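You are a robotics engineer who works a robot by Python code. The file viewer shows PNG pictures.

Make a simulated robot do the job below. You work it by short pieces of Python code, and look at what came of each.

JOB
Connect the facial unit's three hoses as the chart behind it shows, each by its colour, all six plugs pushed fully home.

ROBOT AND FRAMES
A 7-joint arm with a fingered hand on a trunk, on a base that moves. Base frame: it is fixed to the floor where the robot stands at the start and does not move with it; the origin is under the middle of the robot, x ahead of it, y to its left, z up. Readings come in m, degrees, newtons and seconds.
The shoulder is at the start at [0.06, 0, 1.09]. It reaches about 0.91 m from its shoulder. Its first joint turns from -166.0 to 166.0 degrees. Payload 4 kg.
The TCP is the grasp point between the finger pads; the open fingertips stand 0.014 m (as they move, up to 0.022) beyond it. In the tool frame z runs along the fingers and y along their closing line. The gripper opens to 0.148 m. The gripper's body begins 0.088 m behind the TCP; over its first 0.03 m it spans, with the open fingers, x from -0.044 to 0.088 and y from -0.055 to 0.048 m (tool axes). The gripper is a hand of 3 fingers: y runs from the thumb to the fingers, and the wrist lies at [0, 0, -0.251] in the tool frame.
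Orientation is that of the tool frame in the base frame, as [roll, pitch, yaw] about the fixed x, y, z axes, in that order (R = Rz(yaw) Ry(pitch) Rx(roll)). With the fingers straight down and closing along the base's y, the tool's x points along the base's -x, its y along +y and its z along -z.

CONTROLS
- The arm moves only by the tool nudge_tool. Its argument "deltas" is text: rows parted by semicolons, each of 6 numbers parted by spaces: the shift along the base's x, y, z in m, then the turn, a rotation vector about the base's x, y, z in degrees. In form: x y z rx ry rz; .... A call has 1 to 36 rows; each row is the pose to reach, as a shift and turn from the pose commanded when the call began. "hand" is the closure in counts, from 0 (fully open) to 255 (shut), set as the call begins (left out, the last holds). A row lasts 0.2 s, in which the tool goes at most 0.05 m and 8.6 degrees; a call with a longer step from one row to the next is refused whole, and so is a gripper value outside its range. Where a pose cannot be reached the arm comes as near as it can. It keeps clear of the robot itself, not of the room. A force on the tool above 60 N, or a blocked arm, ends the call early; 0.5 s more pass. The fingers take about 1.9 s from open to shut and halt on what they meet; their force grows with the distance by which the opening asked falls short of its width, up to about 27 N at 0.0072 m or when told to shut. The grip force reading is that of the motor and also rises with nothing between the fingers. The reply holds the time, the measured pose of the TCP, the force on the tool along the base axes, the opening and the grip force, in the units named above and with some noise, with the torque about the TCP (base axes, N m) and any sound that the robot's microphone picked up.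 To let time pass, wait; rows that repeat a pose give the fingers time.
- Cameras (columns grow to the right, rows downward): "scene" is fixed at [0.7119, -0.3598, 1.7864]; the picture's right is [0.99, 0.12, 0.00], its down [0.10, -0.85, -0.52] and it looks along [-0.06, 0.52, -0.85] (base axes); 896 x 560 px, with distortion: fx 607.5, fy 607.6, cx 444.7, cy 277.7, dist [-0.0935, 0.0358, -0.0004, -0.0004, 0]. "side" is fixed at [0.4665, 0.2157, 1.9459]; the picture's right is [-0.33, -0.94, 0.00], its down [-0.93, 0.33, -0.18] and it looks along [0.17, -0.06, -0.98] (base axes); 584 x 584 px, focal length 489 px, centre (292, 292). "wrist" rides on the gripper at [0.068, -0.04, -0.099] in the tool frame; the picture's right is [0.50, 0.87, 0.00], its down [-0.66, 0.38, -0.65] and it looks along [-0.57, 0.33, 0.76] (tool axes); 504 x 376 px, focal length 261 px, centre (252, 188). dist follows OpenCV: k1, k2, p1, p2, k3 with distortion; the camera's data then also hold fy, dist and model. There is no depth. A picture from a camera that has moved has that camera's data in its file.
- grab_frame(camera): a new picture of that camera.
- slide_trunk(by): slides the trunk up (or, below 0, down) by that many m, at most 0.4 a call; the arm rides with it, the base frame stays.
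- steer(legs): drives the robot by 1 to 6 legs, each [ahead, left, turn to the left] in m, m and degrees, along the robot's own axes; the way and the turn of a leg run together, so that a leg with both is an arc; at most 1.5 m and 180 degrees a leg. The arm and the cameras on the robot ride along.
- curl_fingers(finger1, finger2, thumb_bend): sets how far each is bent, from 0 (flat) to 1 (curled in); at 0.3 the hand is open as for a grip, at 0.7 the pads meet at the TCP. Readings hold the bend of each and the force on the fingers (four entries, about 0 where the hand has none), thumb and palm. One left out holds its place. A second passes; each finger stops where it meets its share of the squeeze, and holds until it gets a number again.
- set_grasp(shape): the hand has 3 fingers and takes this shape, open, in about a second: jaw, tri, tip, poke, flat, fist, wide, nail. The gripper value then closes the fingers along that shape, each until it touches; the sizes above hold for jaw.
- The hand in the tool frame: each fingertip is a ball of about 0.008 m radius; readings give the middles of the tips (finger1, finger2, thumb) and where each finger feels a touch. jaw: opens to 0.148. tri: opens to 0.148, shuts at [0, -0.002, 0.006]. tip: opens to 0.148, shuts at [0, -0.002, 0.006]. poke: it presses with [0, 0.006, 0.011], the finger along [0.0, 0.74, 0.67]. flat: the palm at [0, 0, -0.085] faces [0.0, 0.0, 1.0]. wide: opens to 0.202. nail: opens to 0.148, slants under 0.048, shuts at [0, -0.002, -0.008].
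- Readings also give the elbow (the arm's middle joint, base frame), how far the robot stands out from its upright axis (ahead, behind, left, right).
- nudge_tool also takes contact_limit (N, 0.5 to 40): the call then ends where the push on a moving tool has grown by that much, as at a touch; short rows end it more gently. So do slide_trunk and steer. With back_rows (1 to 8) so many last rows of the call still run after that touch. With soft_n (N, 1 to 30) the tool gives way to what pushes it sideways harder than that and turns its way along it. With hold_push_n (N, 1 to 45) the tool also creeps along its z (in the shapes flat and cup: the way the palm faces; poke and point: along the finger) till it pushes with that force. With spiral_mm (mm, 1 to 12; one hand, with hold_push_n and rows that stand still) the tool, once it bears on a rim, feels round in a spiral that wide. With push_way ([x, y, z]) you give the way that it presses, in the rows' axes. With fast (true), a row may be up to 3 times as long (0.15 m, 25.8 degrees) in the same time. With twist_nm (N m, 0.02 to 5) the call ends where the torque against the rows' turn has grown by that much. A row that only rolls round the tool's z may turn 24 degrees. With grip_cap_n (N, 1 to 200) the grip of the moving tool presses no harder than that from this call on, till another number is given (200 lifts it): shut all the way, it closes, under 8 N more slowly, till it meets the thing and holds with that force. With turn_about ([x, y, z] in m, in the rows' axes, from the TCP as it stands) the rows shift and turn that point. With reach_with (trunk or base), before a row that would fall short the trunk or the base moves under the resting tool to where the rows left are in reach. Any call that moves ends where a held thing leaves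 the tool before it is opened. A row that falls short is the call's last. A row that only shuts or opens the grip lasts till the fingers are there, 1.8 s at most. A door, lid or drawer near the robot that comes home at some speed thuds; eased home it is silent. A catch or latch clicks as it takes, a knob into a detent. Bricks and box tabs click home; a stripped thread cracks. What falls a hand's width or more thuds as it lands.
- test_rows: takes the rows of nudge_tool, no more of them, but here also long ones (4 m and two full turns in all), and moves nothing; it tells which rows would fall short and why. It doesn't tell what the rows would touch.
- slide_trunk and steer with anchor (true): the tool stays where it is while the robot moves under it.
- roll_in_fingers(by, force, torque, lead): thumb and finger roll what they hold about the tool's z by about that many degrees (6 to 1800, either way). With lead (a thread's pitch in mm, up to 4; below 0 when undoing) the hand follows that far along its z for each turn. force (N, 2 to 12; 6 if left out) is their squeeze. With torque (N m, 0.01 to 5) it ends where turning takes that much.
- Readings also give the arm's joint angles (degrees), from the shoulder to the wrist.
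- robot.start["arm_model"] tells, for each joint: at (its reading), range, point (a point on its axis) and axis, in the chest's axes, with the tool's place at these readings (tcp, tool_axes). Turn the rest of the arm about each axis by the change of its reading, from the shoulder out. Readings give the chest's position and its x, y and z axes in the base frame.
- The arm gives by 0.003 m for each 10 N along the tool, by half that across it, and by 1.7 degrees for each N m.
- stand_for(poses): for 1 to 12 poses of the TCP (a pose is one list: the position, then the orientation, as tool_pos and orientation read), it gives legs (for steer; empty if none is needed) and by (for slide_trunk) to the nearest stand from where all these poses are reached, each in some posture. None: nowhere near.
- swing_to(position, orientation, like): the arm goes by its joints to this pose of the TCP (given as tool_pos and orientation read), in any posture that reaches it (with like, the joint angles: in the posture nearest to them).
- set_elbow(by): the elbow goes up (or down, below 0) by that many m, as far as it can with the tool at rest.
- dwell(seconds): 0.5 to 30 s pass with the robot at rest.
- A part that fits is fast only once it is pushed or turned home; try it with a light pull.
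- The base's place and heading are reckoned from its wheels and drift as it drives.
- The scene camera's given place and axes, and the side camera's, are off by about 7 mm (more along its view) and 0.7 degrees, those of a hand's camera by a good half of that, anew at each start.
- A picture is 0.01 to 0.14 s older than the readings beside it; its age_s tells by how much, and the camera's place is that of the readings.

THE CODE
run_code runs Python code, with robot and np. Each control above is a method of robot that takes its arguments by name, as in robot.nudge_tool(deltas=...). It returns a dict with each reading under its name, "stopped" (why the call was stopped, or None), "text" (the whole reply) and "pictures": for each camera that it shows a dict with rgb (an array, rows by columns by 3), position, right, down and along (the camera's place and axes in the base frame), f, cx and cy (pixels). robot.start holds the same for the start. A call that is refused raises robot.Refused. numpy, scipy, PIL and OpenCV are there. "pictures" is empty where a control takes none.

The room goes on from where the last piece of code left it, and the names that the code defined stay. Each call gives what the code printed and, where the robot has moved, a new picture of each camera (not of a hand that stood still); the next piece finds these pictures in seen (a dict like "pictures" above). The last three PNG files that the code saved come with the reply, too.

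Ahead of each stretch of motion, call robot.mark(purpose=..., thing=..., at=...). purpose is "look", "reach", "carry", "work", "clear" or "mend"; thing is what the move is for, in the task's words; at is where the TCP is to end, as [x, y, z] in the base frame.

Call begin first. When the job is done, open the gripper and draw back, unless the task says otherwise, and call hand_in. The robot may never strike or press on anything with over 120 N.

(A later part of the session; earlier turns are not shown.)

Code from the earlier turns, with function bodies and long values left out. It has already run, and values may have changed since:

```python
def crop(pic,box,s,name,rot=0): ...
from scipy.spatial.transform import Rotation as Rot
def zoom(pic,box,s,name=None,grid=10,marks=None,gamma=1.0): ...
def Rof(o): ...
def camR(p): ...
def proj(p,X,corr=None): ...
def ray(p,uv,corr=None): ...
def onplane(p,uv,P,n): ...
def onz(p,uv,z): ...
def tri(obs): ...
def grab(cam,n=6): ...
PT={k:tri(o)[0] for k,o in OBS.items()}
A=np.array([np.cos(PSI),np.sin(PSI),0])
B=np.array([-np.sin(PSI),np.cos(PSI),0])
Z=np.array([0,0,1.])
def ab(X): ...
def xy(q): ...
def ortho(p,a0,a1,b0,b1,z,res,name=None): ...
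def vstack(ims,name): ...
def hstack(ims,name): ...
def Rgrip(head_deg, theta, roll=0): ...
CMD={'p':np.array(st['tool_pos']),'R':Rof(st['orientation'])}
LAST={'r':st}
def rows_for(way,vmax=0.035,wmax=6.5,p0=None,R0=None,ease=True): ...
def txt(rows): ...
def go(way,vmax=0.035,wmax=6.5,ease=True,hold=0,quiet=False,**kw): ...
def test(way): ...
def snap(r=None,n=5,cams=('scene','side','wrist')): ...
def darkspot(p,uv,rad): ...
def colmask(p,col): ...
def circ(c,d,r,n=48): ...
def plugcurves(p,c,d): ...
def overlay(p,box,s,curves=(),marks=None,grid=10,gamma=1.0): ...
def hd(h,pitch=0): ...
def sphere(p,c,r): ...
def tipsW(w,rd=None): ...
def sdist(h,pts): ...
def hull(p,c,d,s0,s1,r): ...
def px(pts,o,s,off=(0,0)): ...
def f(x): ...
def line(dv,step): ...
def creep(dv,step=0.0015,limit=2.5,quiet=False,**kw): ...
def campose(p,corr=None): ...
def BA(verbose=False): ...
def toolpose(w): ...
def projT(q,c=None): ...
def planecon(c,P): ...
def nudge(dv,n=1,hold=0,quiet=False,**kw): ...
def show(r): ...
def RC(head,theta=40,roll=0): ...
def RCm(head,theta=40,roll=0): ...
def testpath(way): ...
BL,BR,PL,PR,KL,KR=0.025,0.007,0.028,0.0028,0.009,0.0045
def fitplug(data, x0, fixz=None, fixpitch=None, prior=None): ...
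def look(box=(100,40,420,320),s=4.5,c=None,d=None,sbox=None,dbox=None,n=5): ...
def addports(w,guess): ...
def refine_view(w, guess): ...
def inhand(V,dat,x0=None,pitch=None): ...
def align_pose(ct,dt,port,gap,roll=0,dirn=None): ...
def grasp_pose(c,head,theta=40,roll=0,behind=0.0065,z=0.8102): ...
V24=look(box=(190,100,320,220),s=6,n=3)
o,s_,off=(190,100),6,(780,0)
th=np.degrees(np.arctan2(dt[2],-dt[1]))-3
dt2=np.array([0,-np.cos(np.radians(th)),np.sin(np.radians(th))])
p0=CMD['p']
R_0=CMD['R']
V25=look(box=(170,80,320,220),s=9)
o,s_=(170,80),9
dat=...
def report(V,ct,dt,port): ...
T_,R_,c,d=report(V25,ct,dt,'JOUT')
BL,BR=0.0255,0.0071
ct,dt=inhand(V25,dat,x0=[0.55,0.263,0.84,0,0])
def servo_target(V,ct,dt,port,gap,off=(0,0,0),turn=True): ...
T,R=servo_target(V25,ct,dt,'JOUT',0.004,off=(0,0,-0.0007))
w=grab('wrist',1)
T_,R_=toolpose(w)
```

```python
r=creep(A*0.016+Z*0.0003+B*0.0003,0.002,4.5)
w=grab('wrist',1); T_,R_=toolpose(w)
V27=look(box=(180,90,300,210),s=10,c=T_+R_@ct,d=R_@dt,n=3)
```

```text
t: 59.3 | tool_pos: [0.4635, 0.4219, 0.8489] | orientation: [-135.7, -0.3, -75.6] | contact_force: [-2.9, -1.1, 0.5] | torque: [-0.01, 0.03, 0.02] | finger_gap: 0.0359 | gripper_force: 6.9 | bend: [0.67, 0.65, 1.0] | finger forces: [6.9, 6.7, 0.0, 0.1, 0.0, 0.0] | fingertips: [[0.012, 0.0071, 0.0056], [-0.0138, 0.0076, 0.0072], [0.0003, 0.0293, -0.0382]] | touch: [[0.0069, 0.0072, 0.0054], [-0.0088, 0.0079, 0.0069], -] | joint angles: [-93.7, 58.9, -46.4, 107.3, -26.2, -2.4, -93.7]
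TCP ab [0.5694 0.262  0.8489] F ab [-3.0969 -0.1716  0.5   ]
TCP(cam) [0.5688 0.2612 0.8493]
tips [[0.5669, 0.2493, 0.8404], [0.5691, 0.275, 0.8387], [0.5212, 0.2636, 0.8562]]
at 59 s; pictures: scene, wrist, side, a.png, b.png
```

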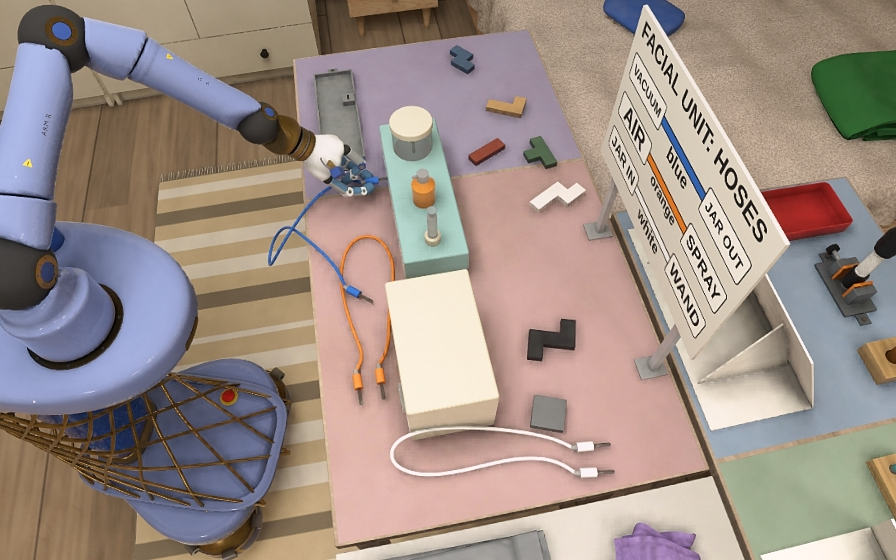

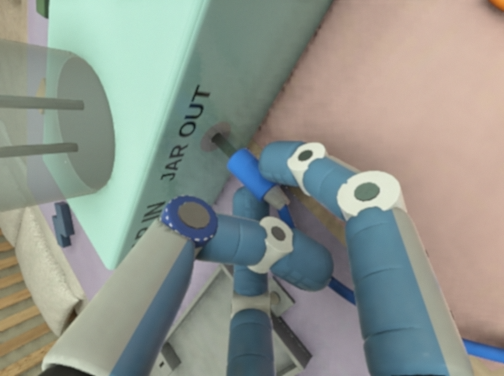

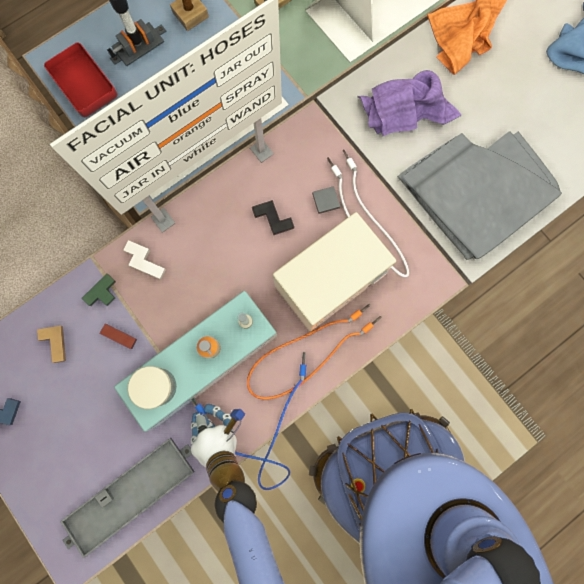

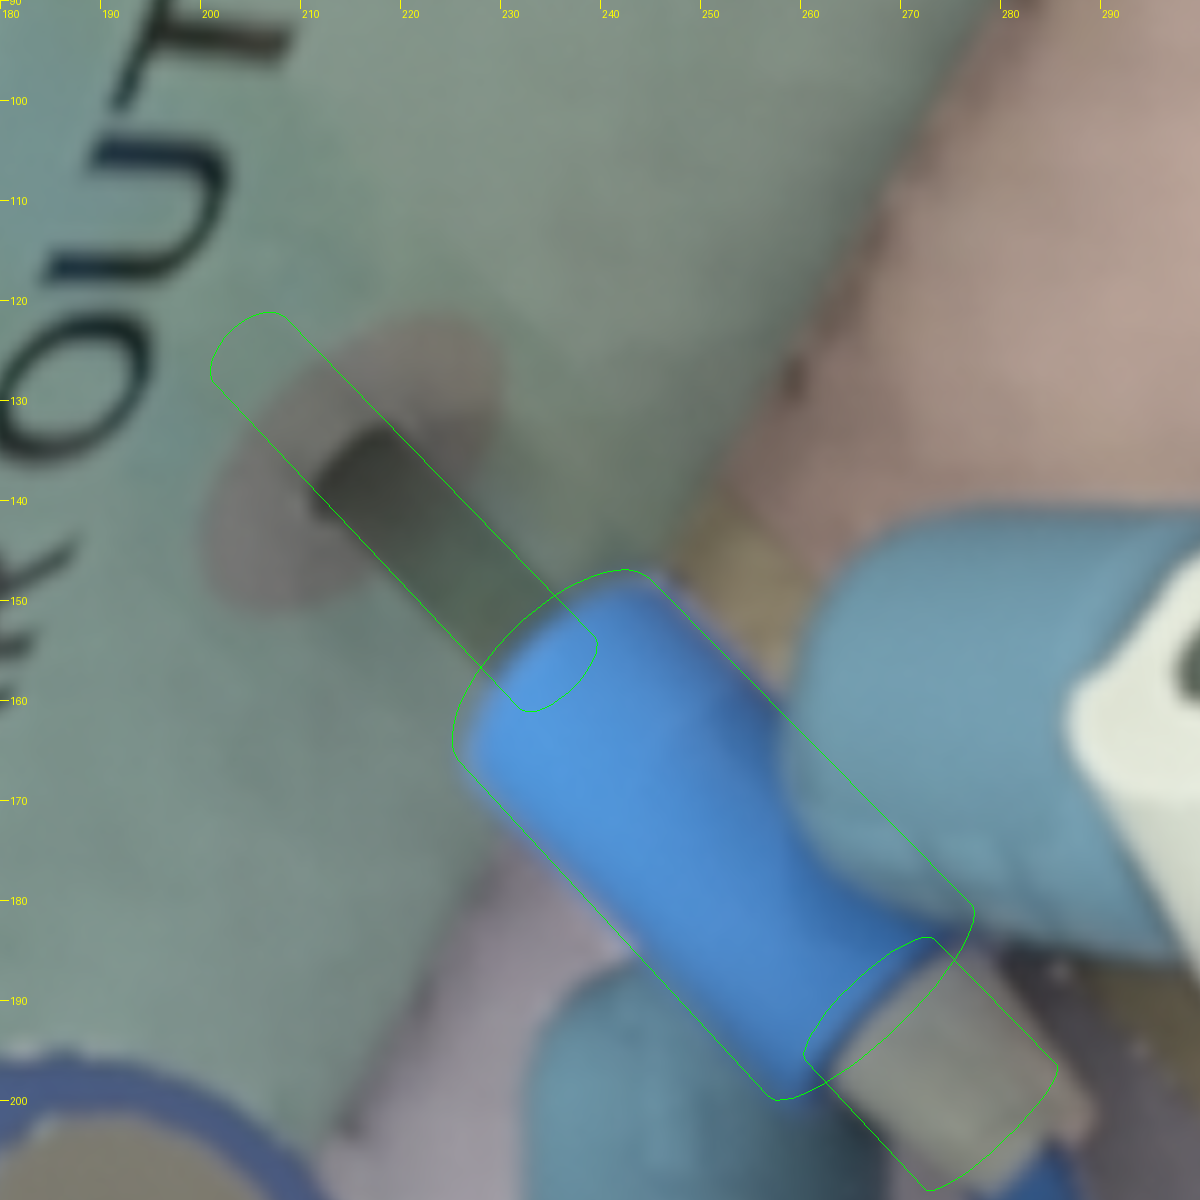

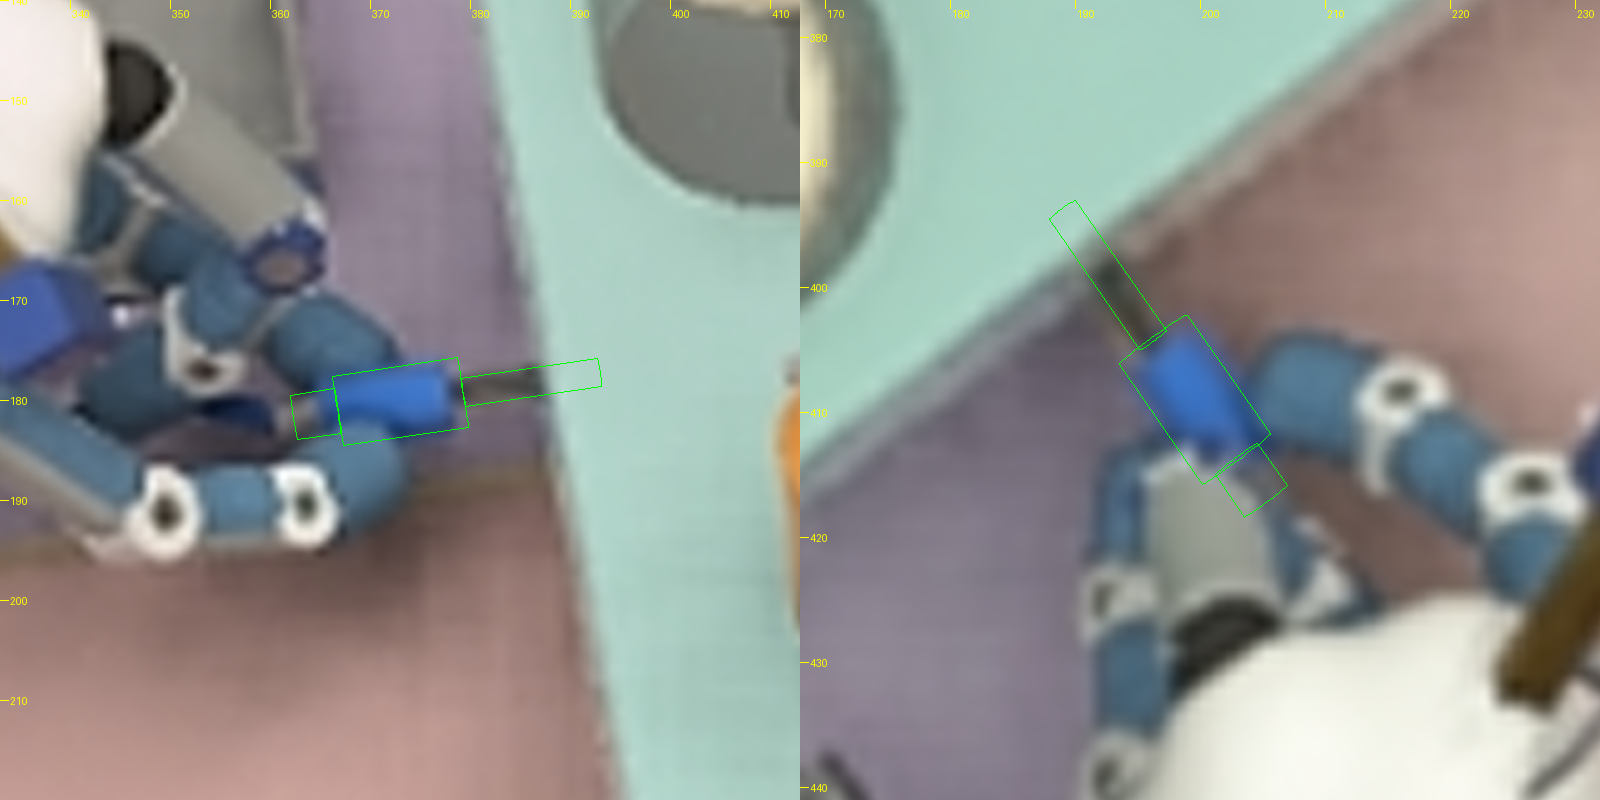

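```python
r=creep(A*0.021,0.003,14)
w=grab('wrist',1); T_,R_=toolpose(w)
V28=look(box=(180,90,300,220),s=9,n=3)
```

```text
t: 61.2 | tool_pos: [0.4812, 0.427, 0.8495] | orientation: [-135.9, -0.3, -75.7] | contact_force: [-8.7, -3.3, -0.8] | torque: [-0.04, 0.07, 0.03] | finger_gap: 0.0348 | gripper_force: 7.2 | bend: [0.67, 0.64, 1.0] | finger forces: [7.5, 7.2, 0.0, 0.0, 0.1, 0.1] | fingertips: [[0.0122, 0.0094, 0.0059], [-0.0126, 0.0117, 0.0072], [0.0005, 0.0286, -0.0375]] | touch: [[0.0067, 0.0097, 0.005], [-0.008, 0.0109, 0.0064], -] | joint angles: [-89.6, 58.8, -44.2, 103.7, -27.7, -0.9, -94.6]
TCP ab [0.5878 0.2615 0.8495] F ab [-9.2906 -0.5149 -0.8   ]
TCP(cam) [0.5869 0.2612 0.8499]
tips [[0.5836, 0.2491, 0.8391], [0.5842, 0.2739, 0.8365], [0.5403, 0.2633, 0.8569]]
at 61 s; pictures: scene, wrist, side, a.png, b.png
```

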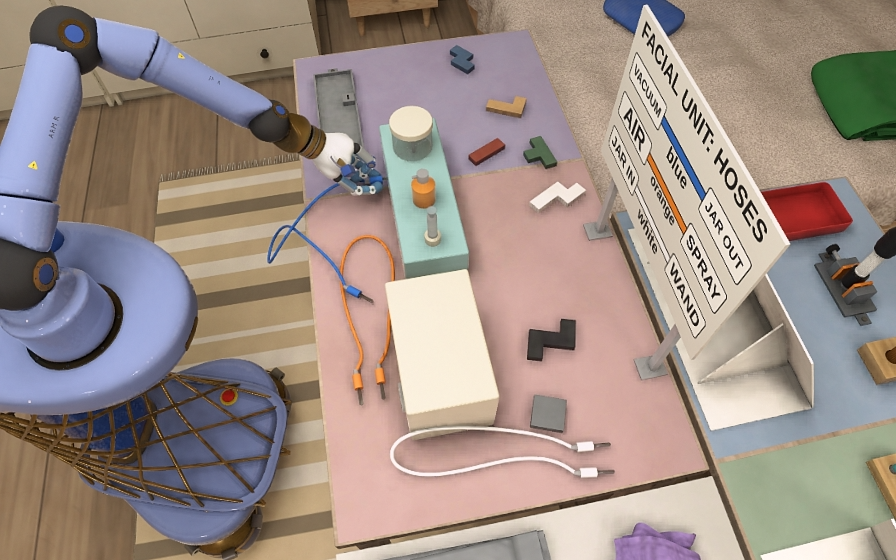

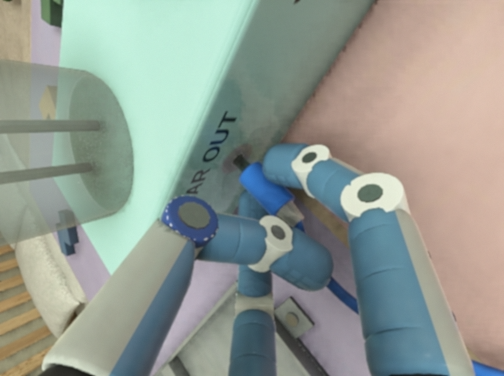

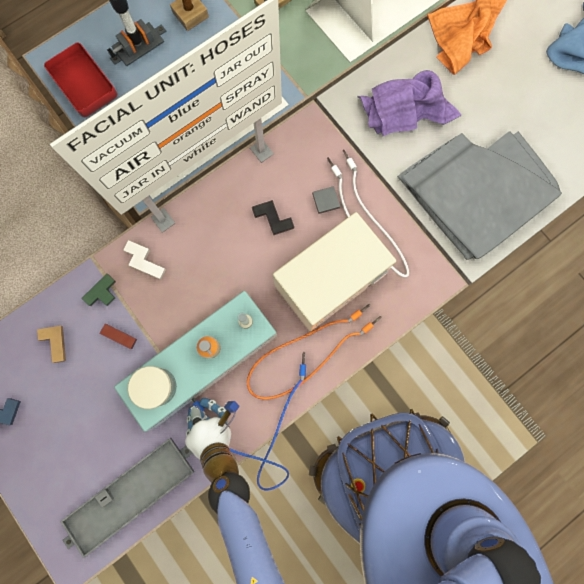

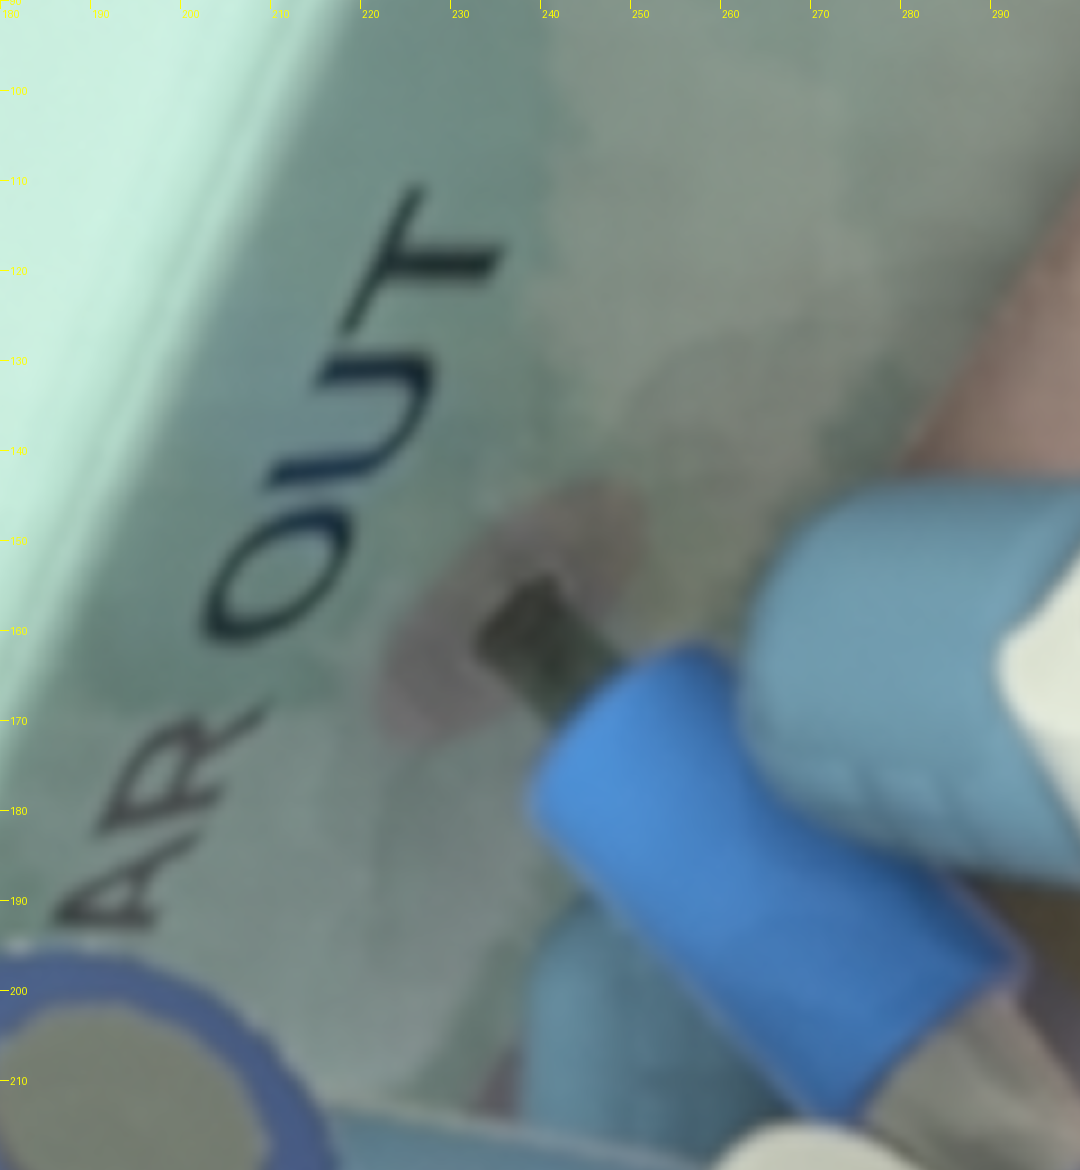

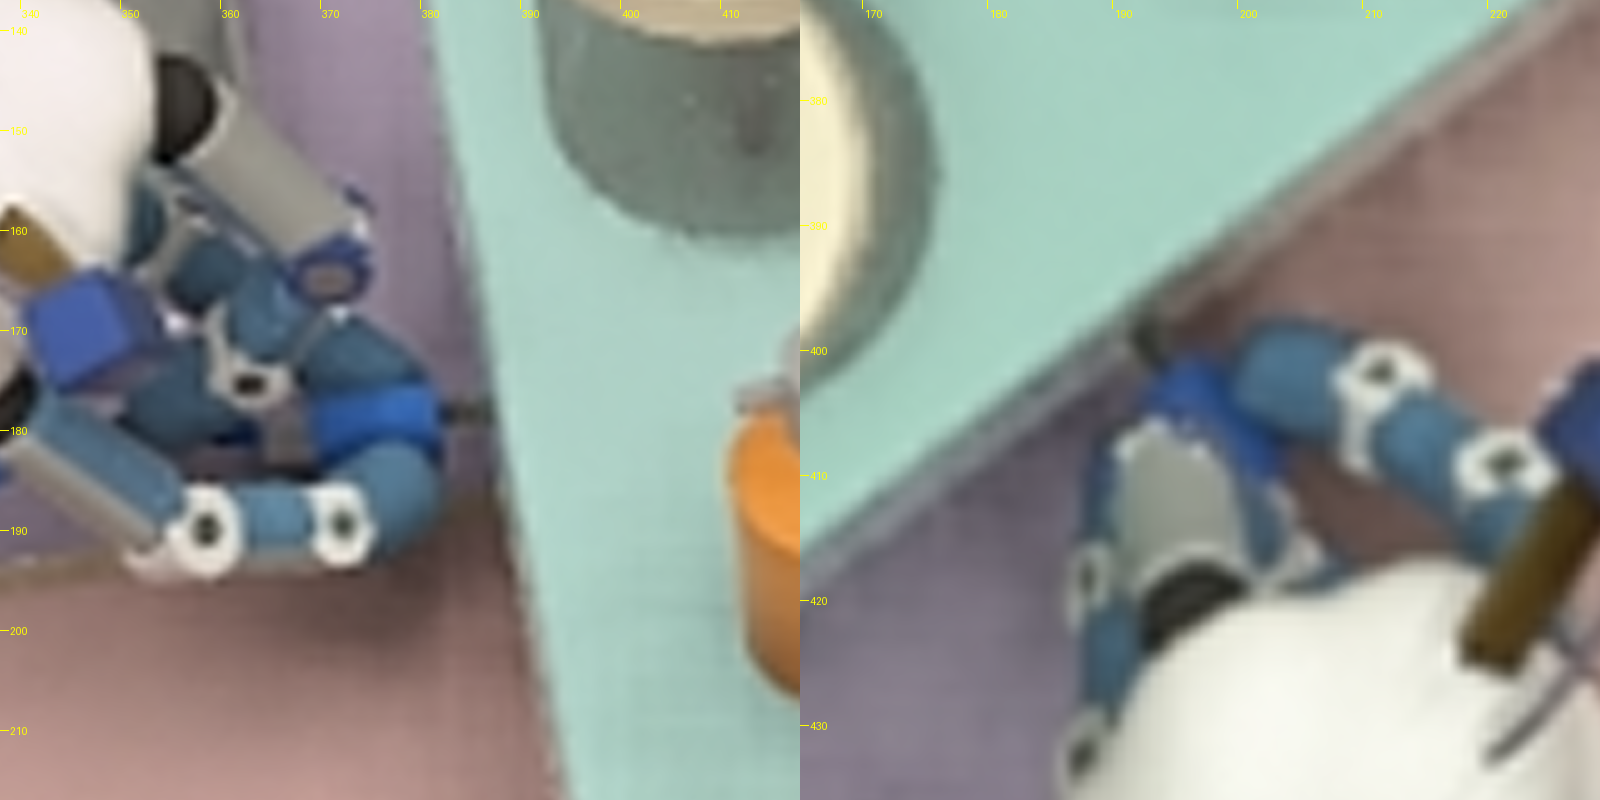

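```python
r=robot.curl_fingers(finger1=0.63,finger2=0.63); LAST['r']=r; show(r)
r=nudge(-A*0.023,3,quiet=True)
wa=grab('wrist',3)
r=robot.curl_fingers(finger1=0.71,finger2=0.71); LAST['r']=r; show(r)
V29=look(box=(180,90,320,220),s=6,n=3)
hstack([zoom(wa,(180,90,320,220),6),zoom(V29['wrist'],(180,90,320,220),6)],'a.png')
```

```text
t: 62.6 | tool_pos: [0.4847, 0.4273, 0.8484] | orientation: [-135.7, -0.3, -75.5] | contact_force: [0.5, -0.8, -0.1] | mean force: [-1.68, -0.56, -0.31] | torque: [0.0, -0.01, 0.01] | finger_gap: 0.0358 | gripper_force: 0.0 | bend: [0.63, 0.63, 1.0] | finger forces: [0.1, 0.0, 0.0, 0.0, 0.0, 0.1] | fingertips: [[0.0182, 0.0114, 0.0059], [-0.0178, 0.0093, 0.0062], [-0.0002, 0.0286, -0.0385]] | joint angles: [-89.5, 59.1, -44.3, 103.3, -27.7, -1.0, -94.5]
TCP ab [0.5912 0.2607 0.8484] F ab [-1.7707 -0.0258 -0.31  ]
t: 64.6 | tool_pos: [0.4605, 0.4199, 0.8481] | orientation: [-135.8, -0.3, -75.5] | contact_force: [-5.9, -0.9, -0.1] | mean force: [-3.89, -0.5, 0.0] | torque: [-0.02, 0.06, -0.02] | finger_gap: 0.0382 | gripper_force: 7.8 | bend: [0.67, 0.65, 1.0] | finger forces: [8.1, 7.1, 0.1, 0.1, 0.0, 0.0] | fingertips: [[0.0116, 0.0044, 0.0083], [-0.0122, 0.0057, 0.0084], [0.0001, 0.0274, -0.038]] | touch: [[0.0058, 0.0032, 0.0099], [-0.0087, 0.0038, 0.0096], -] | joint angles: [-94.1, 58.7, -46.6, 107.7, -26.5, -2.4, -93.2]
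TCP ab [0.5659 0.261  0.8481] F ab [-3.8591  0.6996  0.    ]
TCP(cam) [0.5642 0.2601 0.8491]
tips [[0.5662, 0.2483, 0.8401], [0.5667, 0.2721, 0.839], [0.5181, 0.2626, 0.8572]]
at 65 s; pictures: scene, wrist, side, b.png, a.png
```

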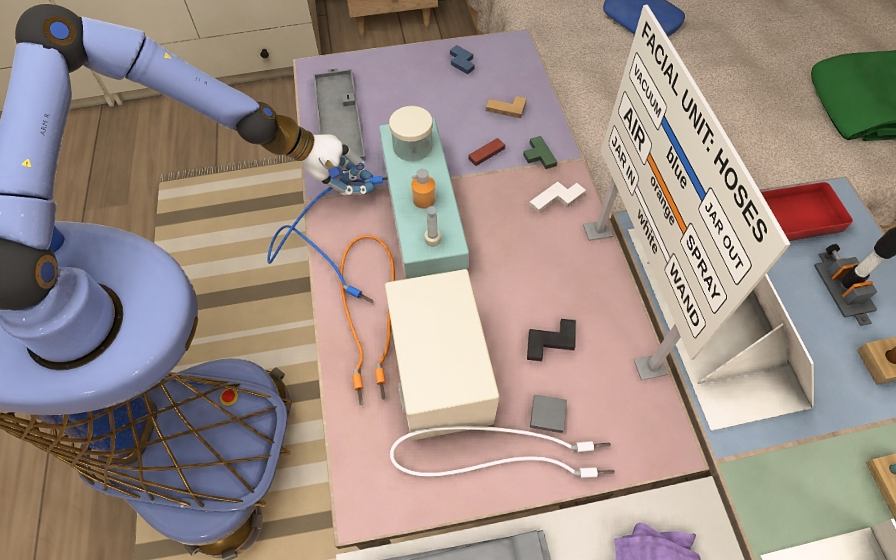

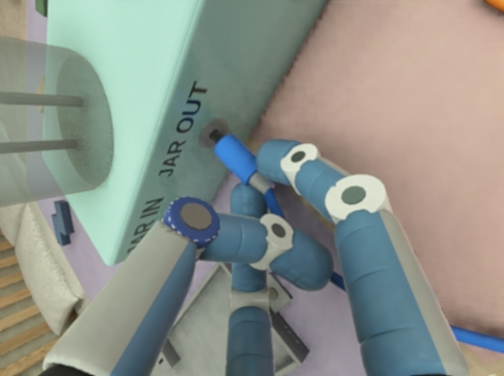

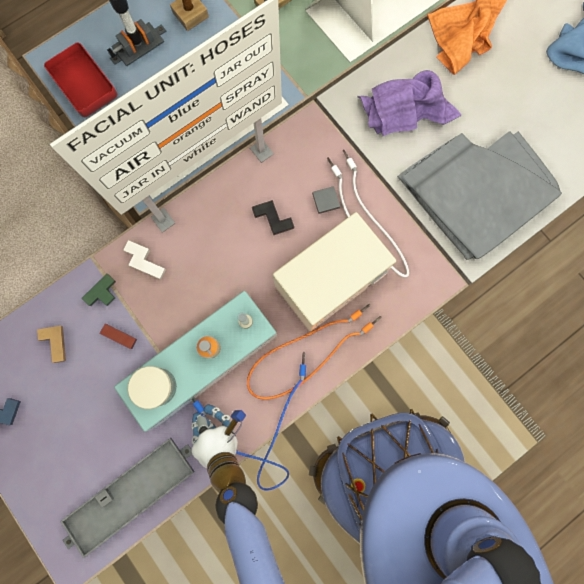

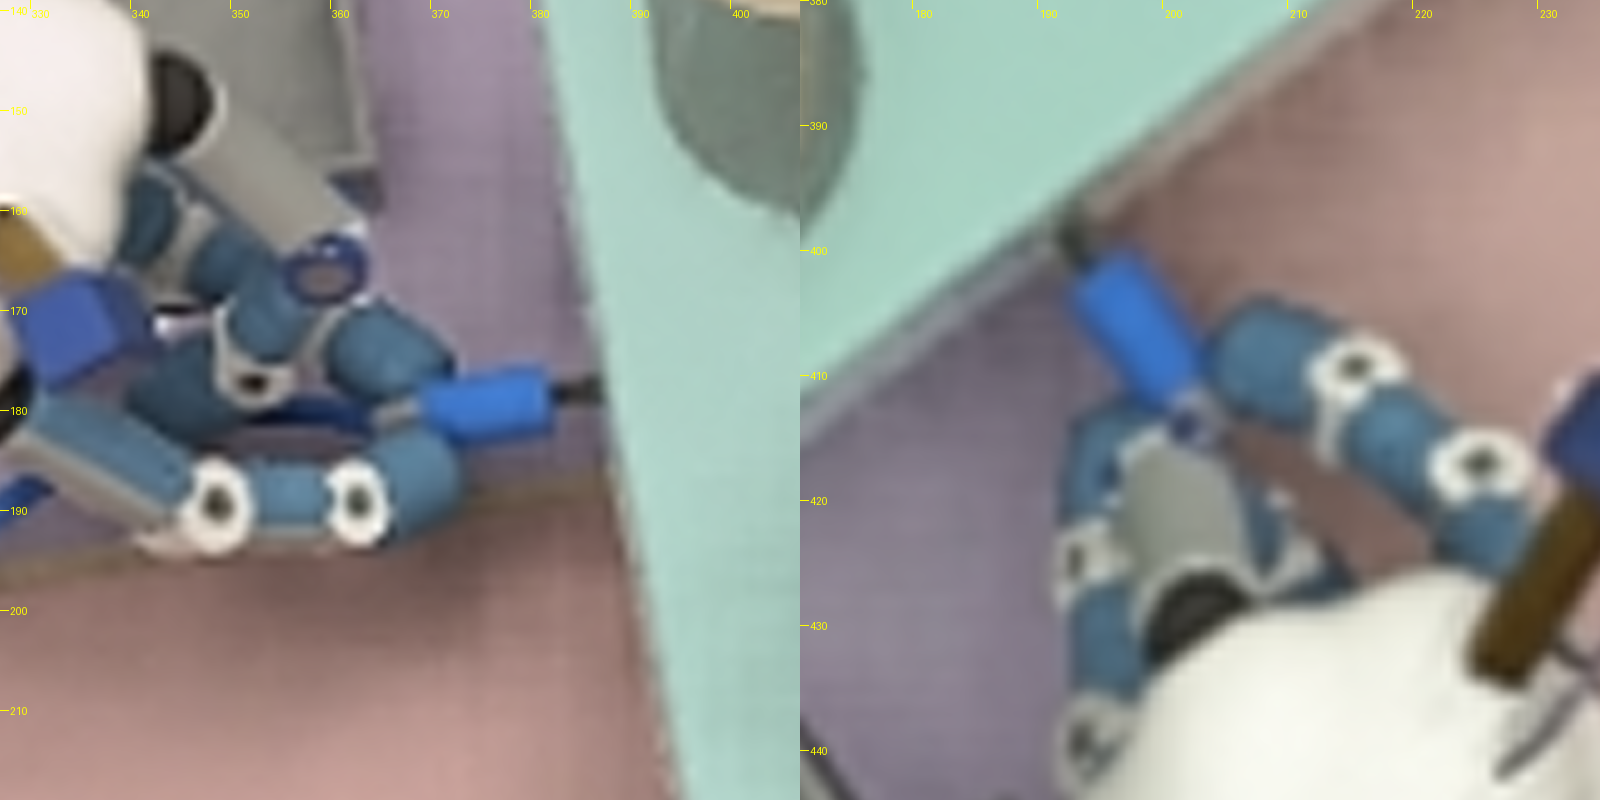

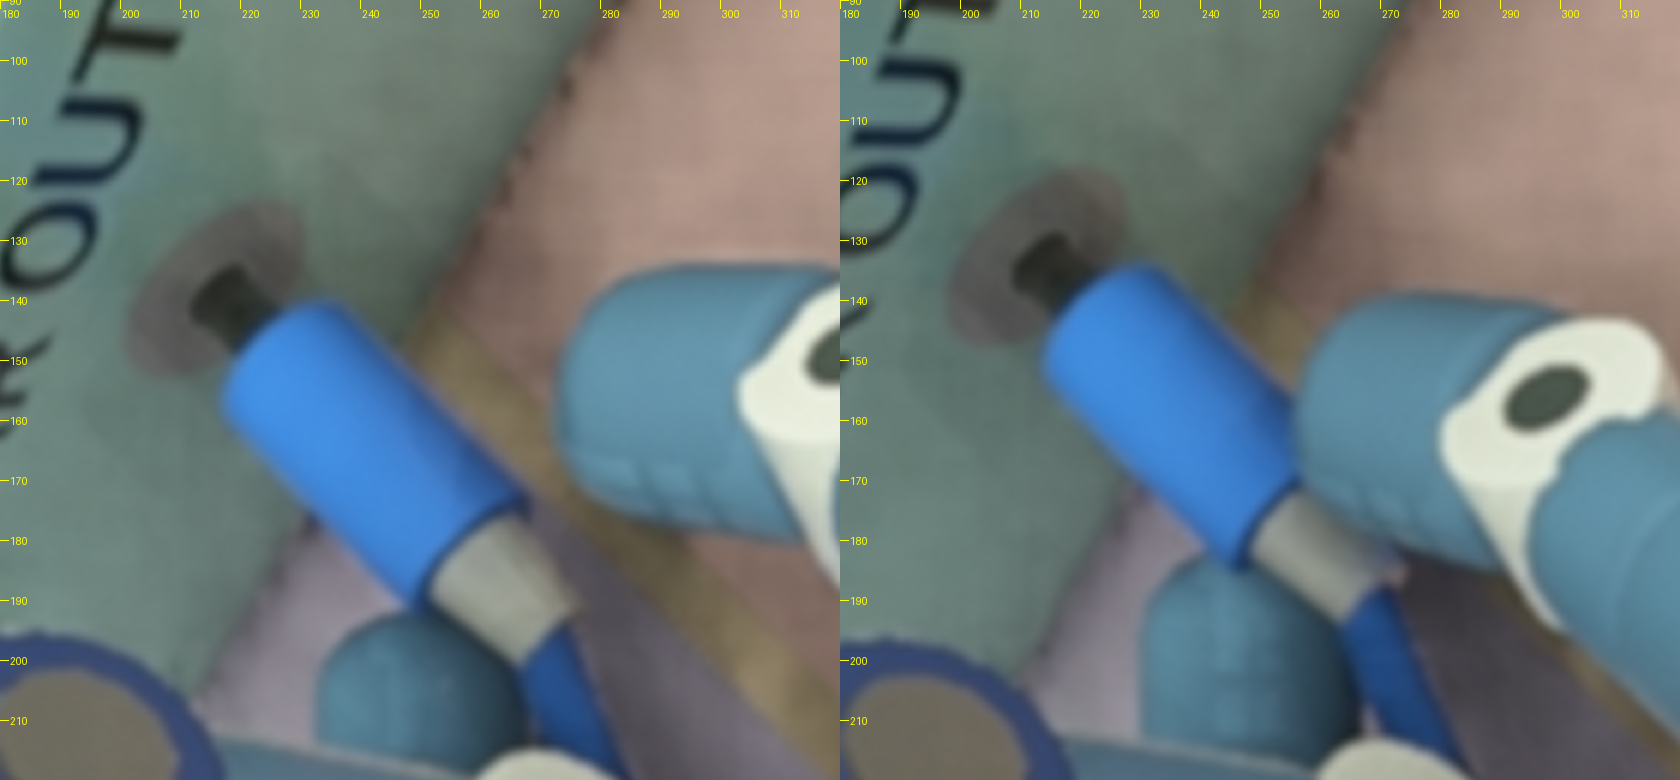

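```python
r=creep(A*0.009,0.0015,22)
V30=look(box=(180,100,320,230),s=8,n=3)
```

```text
t: 66.2 | tool_pos: [0.4666, 0.4226, 0.8502] | orientation: [-135.9, -0.3, -75.5] | contact_force: [-9.1, -3.7, 0.0] | torque: [-0.05, 0.09, 0.0] | finger_gap: 0.0382 | gripper_force: 8.9 | bend: [0.66, 0.65, 1.0] | finger forces: [9.6, 8.0, 0.0, 0.0, 0.0, 0.0] | fingertips: [[0.0105, 0.0063, 0.0085], [-0.0126, 0.0068, 0.009], [-0.0001, 0.0286, -0.0379]] | touch: [[0.0076, 0.0043, 0.0105], [-0.0084, 0.0055, 0.0103], -] | joint angles: [-92.5, 58.7, -45.7, 106.4, -27.2, -1.9, -93.6]
TCP ab [0.5725 0.2617 0.8502] F ab [-9.7928 -0.7752  0.    ]
TCP(cam) [0.5728 0.2611 0.8493]
tips [[0.5736, 0.2505, 0.8389], [0.5748, 0.2736, 0.8381], [0.5259, 0.2638, 0.8566]]
at 66 s; pictures: scene, wrist, side, a.png, b.png
```

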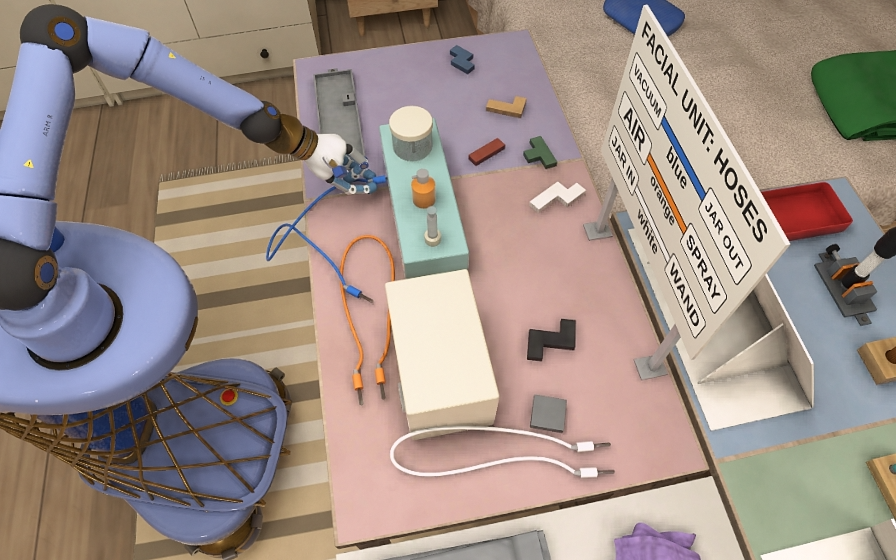

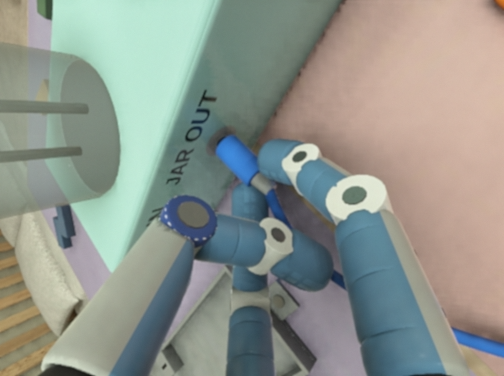

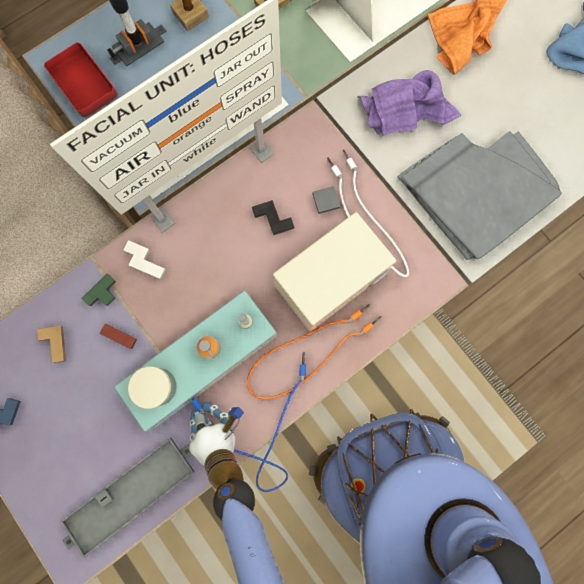

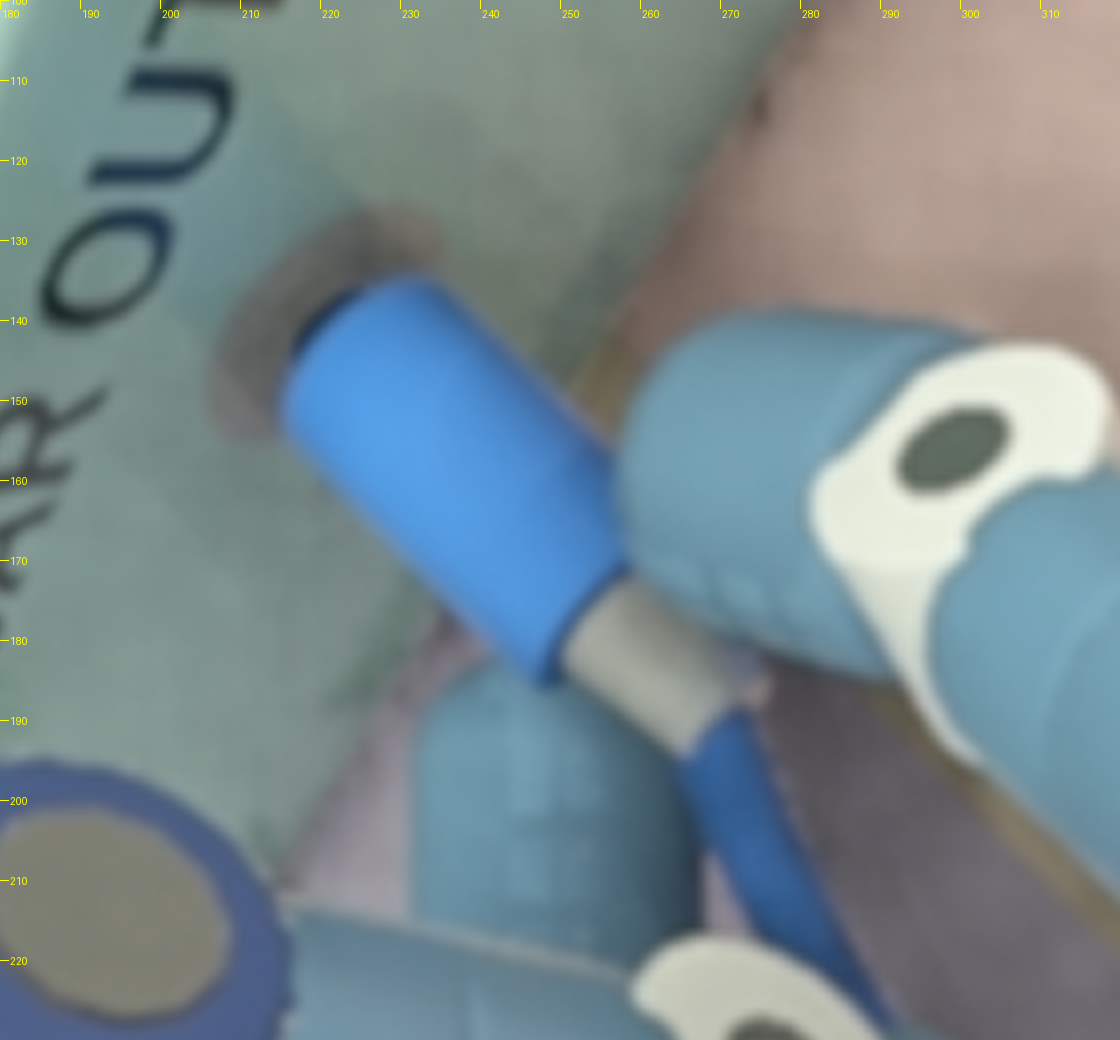

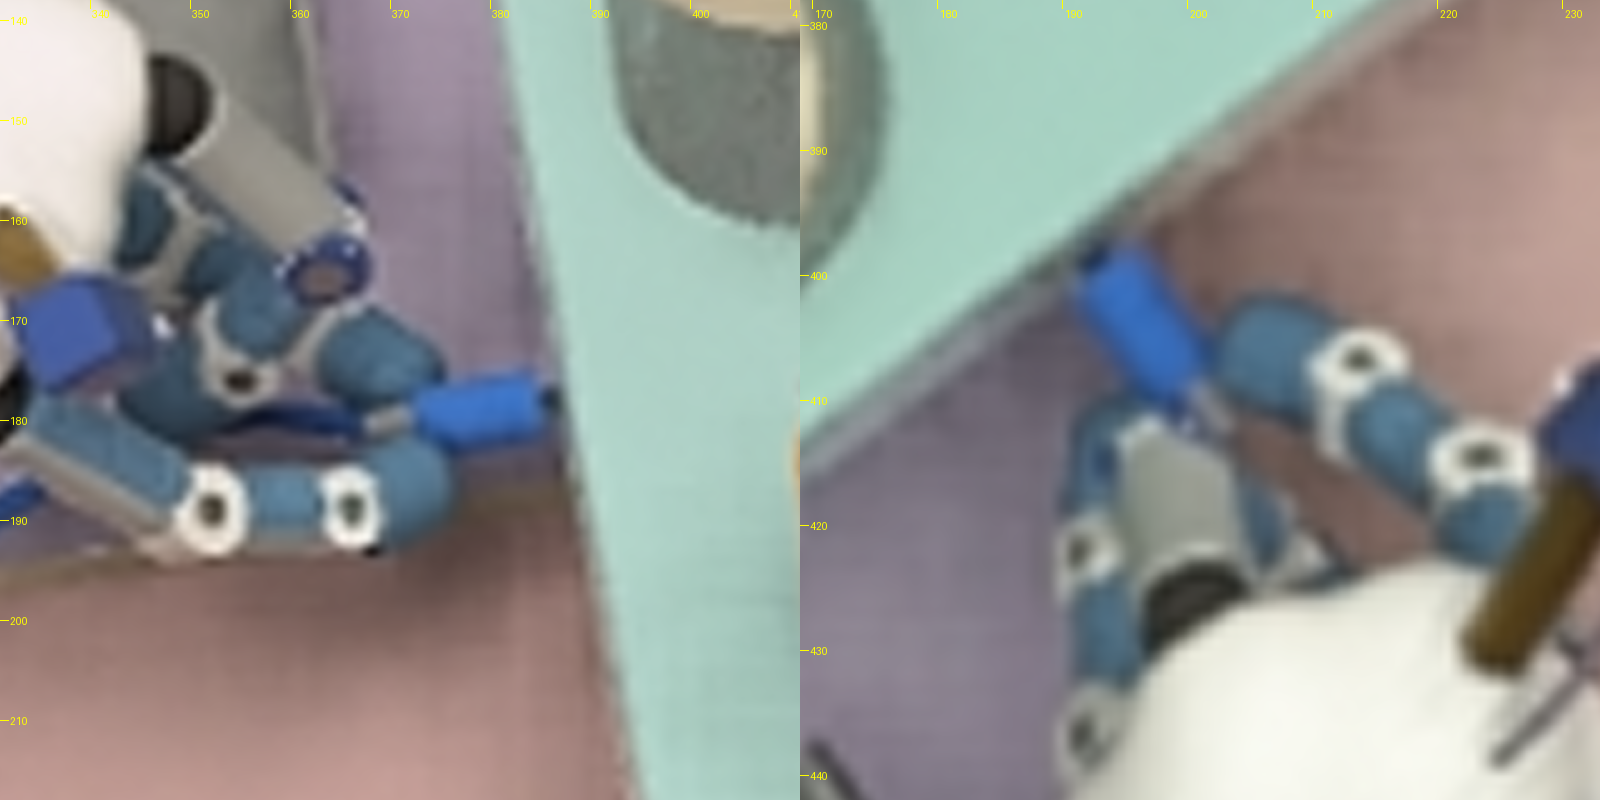

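```python
r=creep(A*0.007,0.0014,12)
V31=look(box=(180,100,320,230),s=8,n=3)
```

```text
t: 67.6 | tool_pos: [0.4722, 0.4247, 0.8502] | orientation: [-135.9, -0.3, -75.5] | contact_force: [-13.9, -3.5, 1.2] | torque: [-0.03, 0.14, -0.03] | finger_gap: 0.0381 | gripper_force: 10.9 | bend: [0.66, 0.65, 1.0] | finger forces: [11.9, 9.4, 0.0, 0.0, 0.0, 0.0] | fingertips: [[0.0108, 0.0069, 0.0091], [-0.0129, 0.0083, 0.0091], [-0.0001, 0.0286, -0.0379]] | touch: [[0.0071, 0.0048, 0.0101], [-0.0078, 0.006, 0.0081], -] | joint angles: [-91.2, 58.6, -44.9, 105.2, -27.7, -1.3, -93.9] | heard: snap
TCP ab [0.5785 0.262  0.8502] F ab [-14.3076   0.8668   1.2   ]
TCP(cam) [0.578  0.2626 0.8505]
tips [[0.5788, 0.2517, 0.8392], [0.5791, 0.2754, 0.8381], [0.5312, 0.2653, 0.8579]]
at 68 s; pictures: scene, wrist, side, a.png, b.png
```

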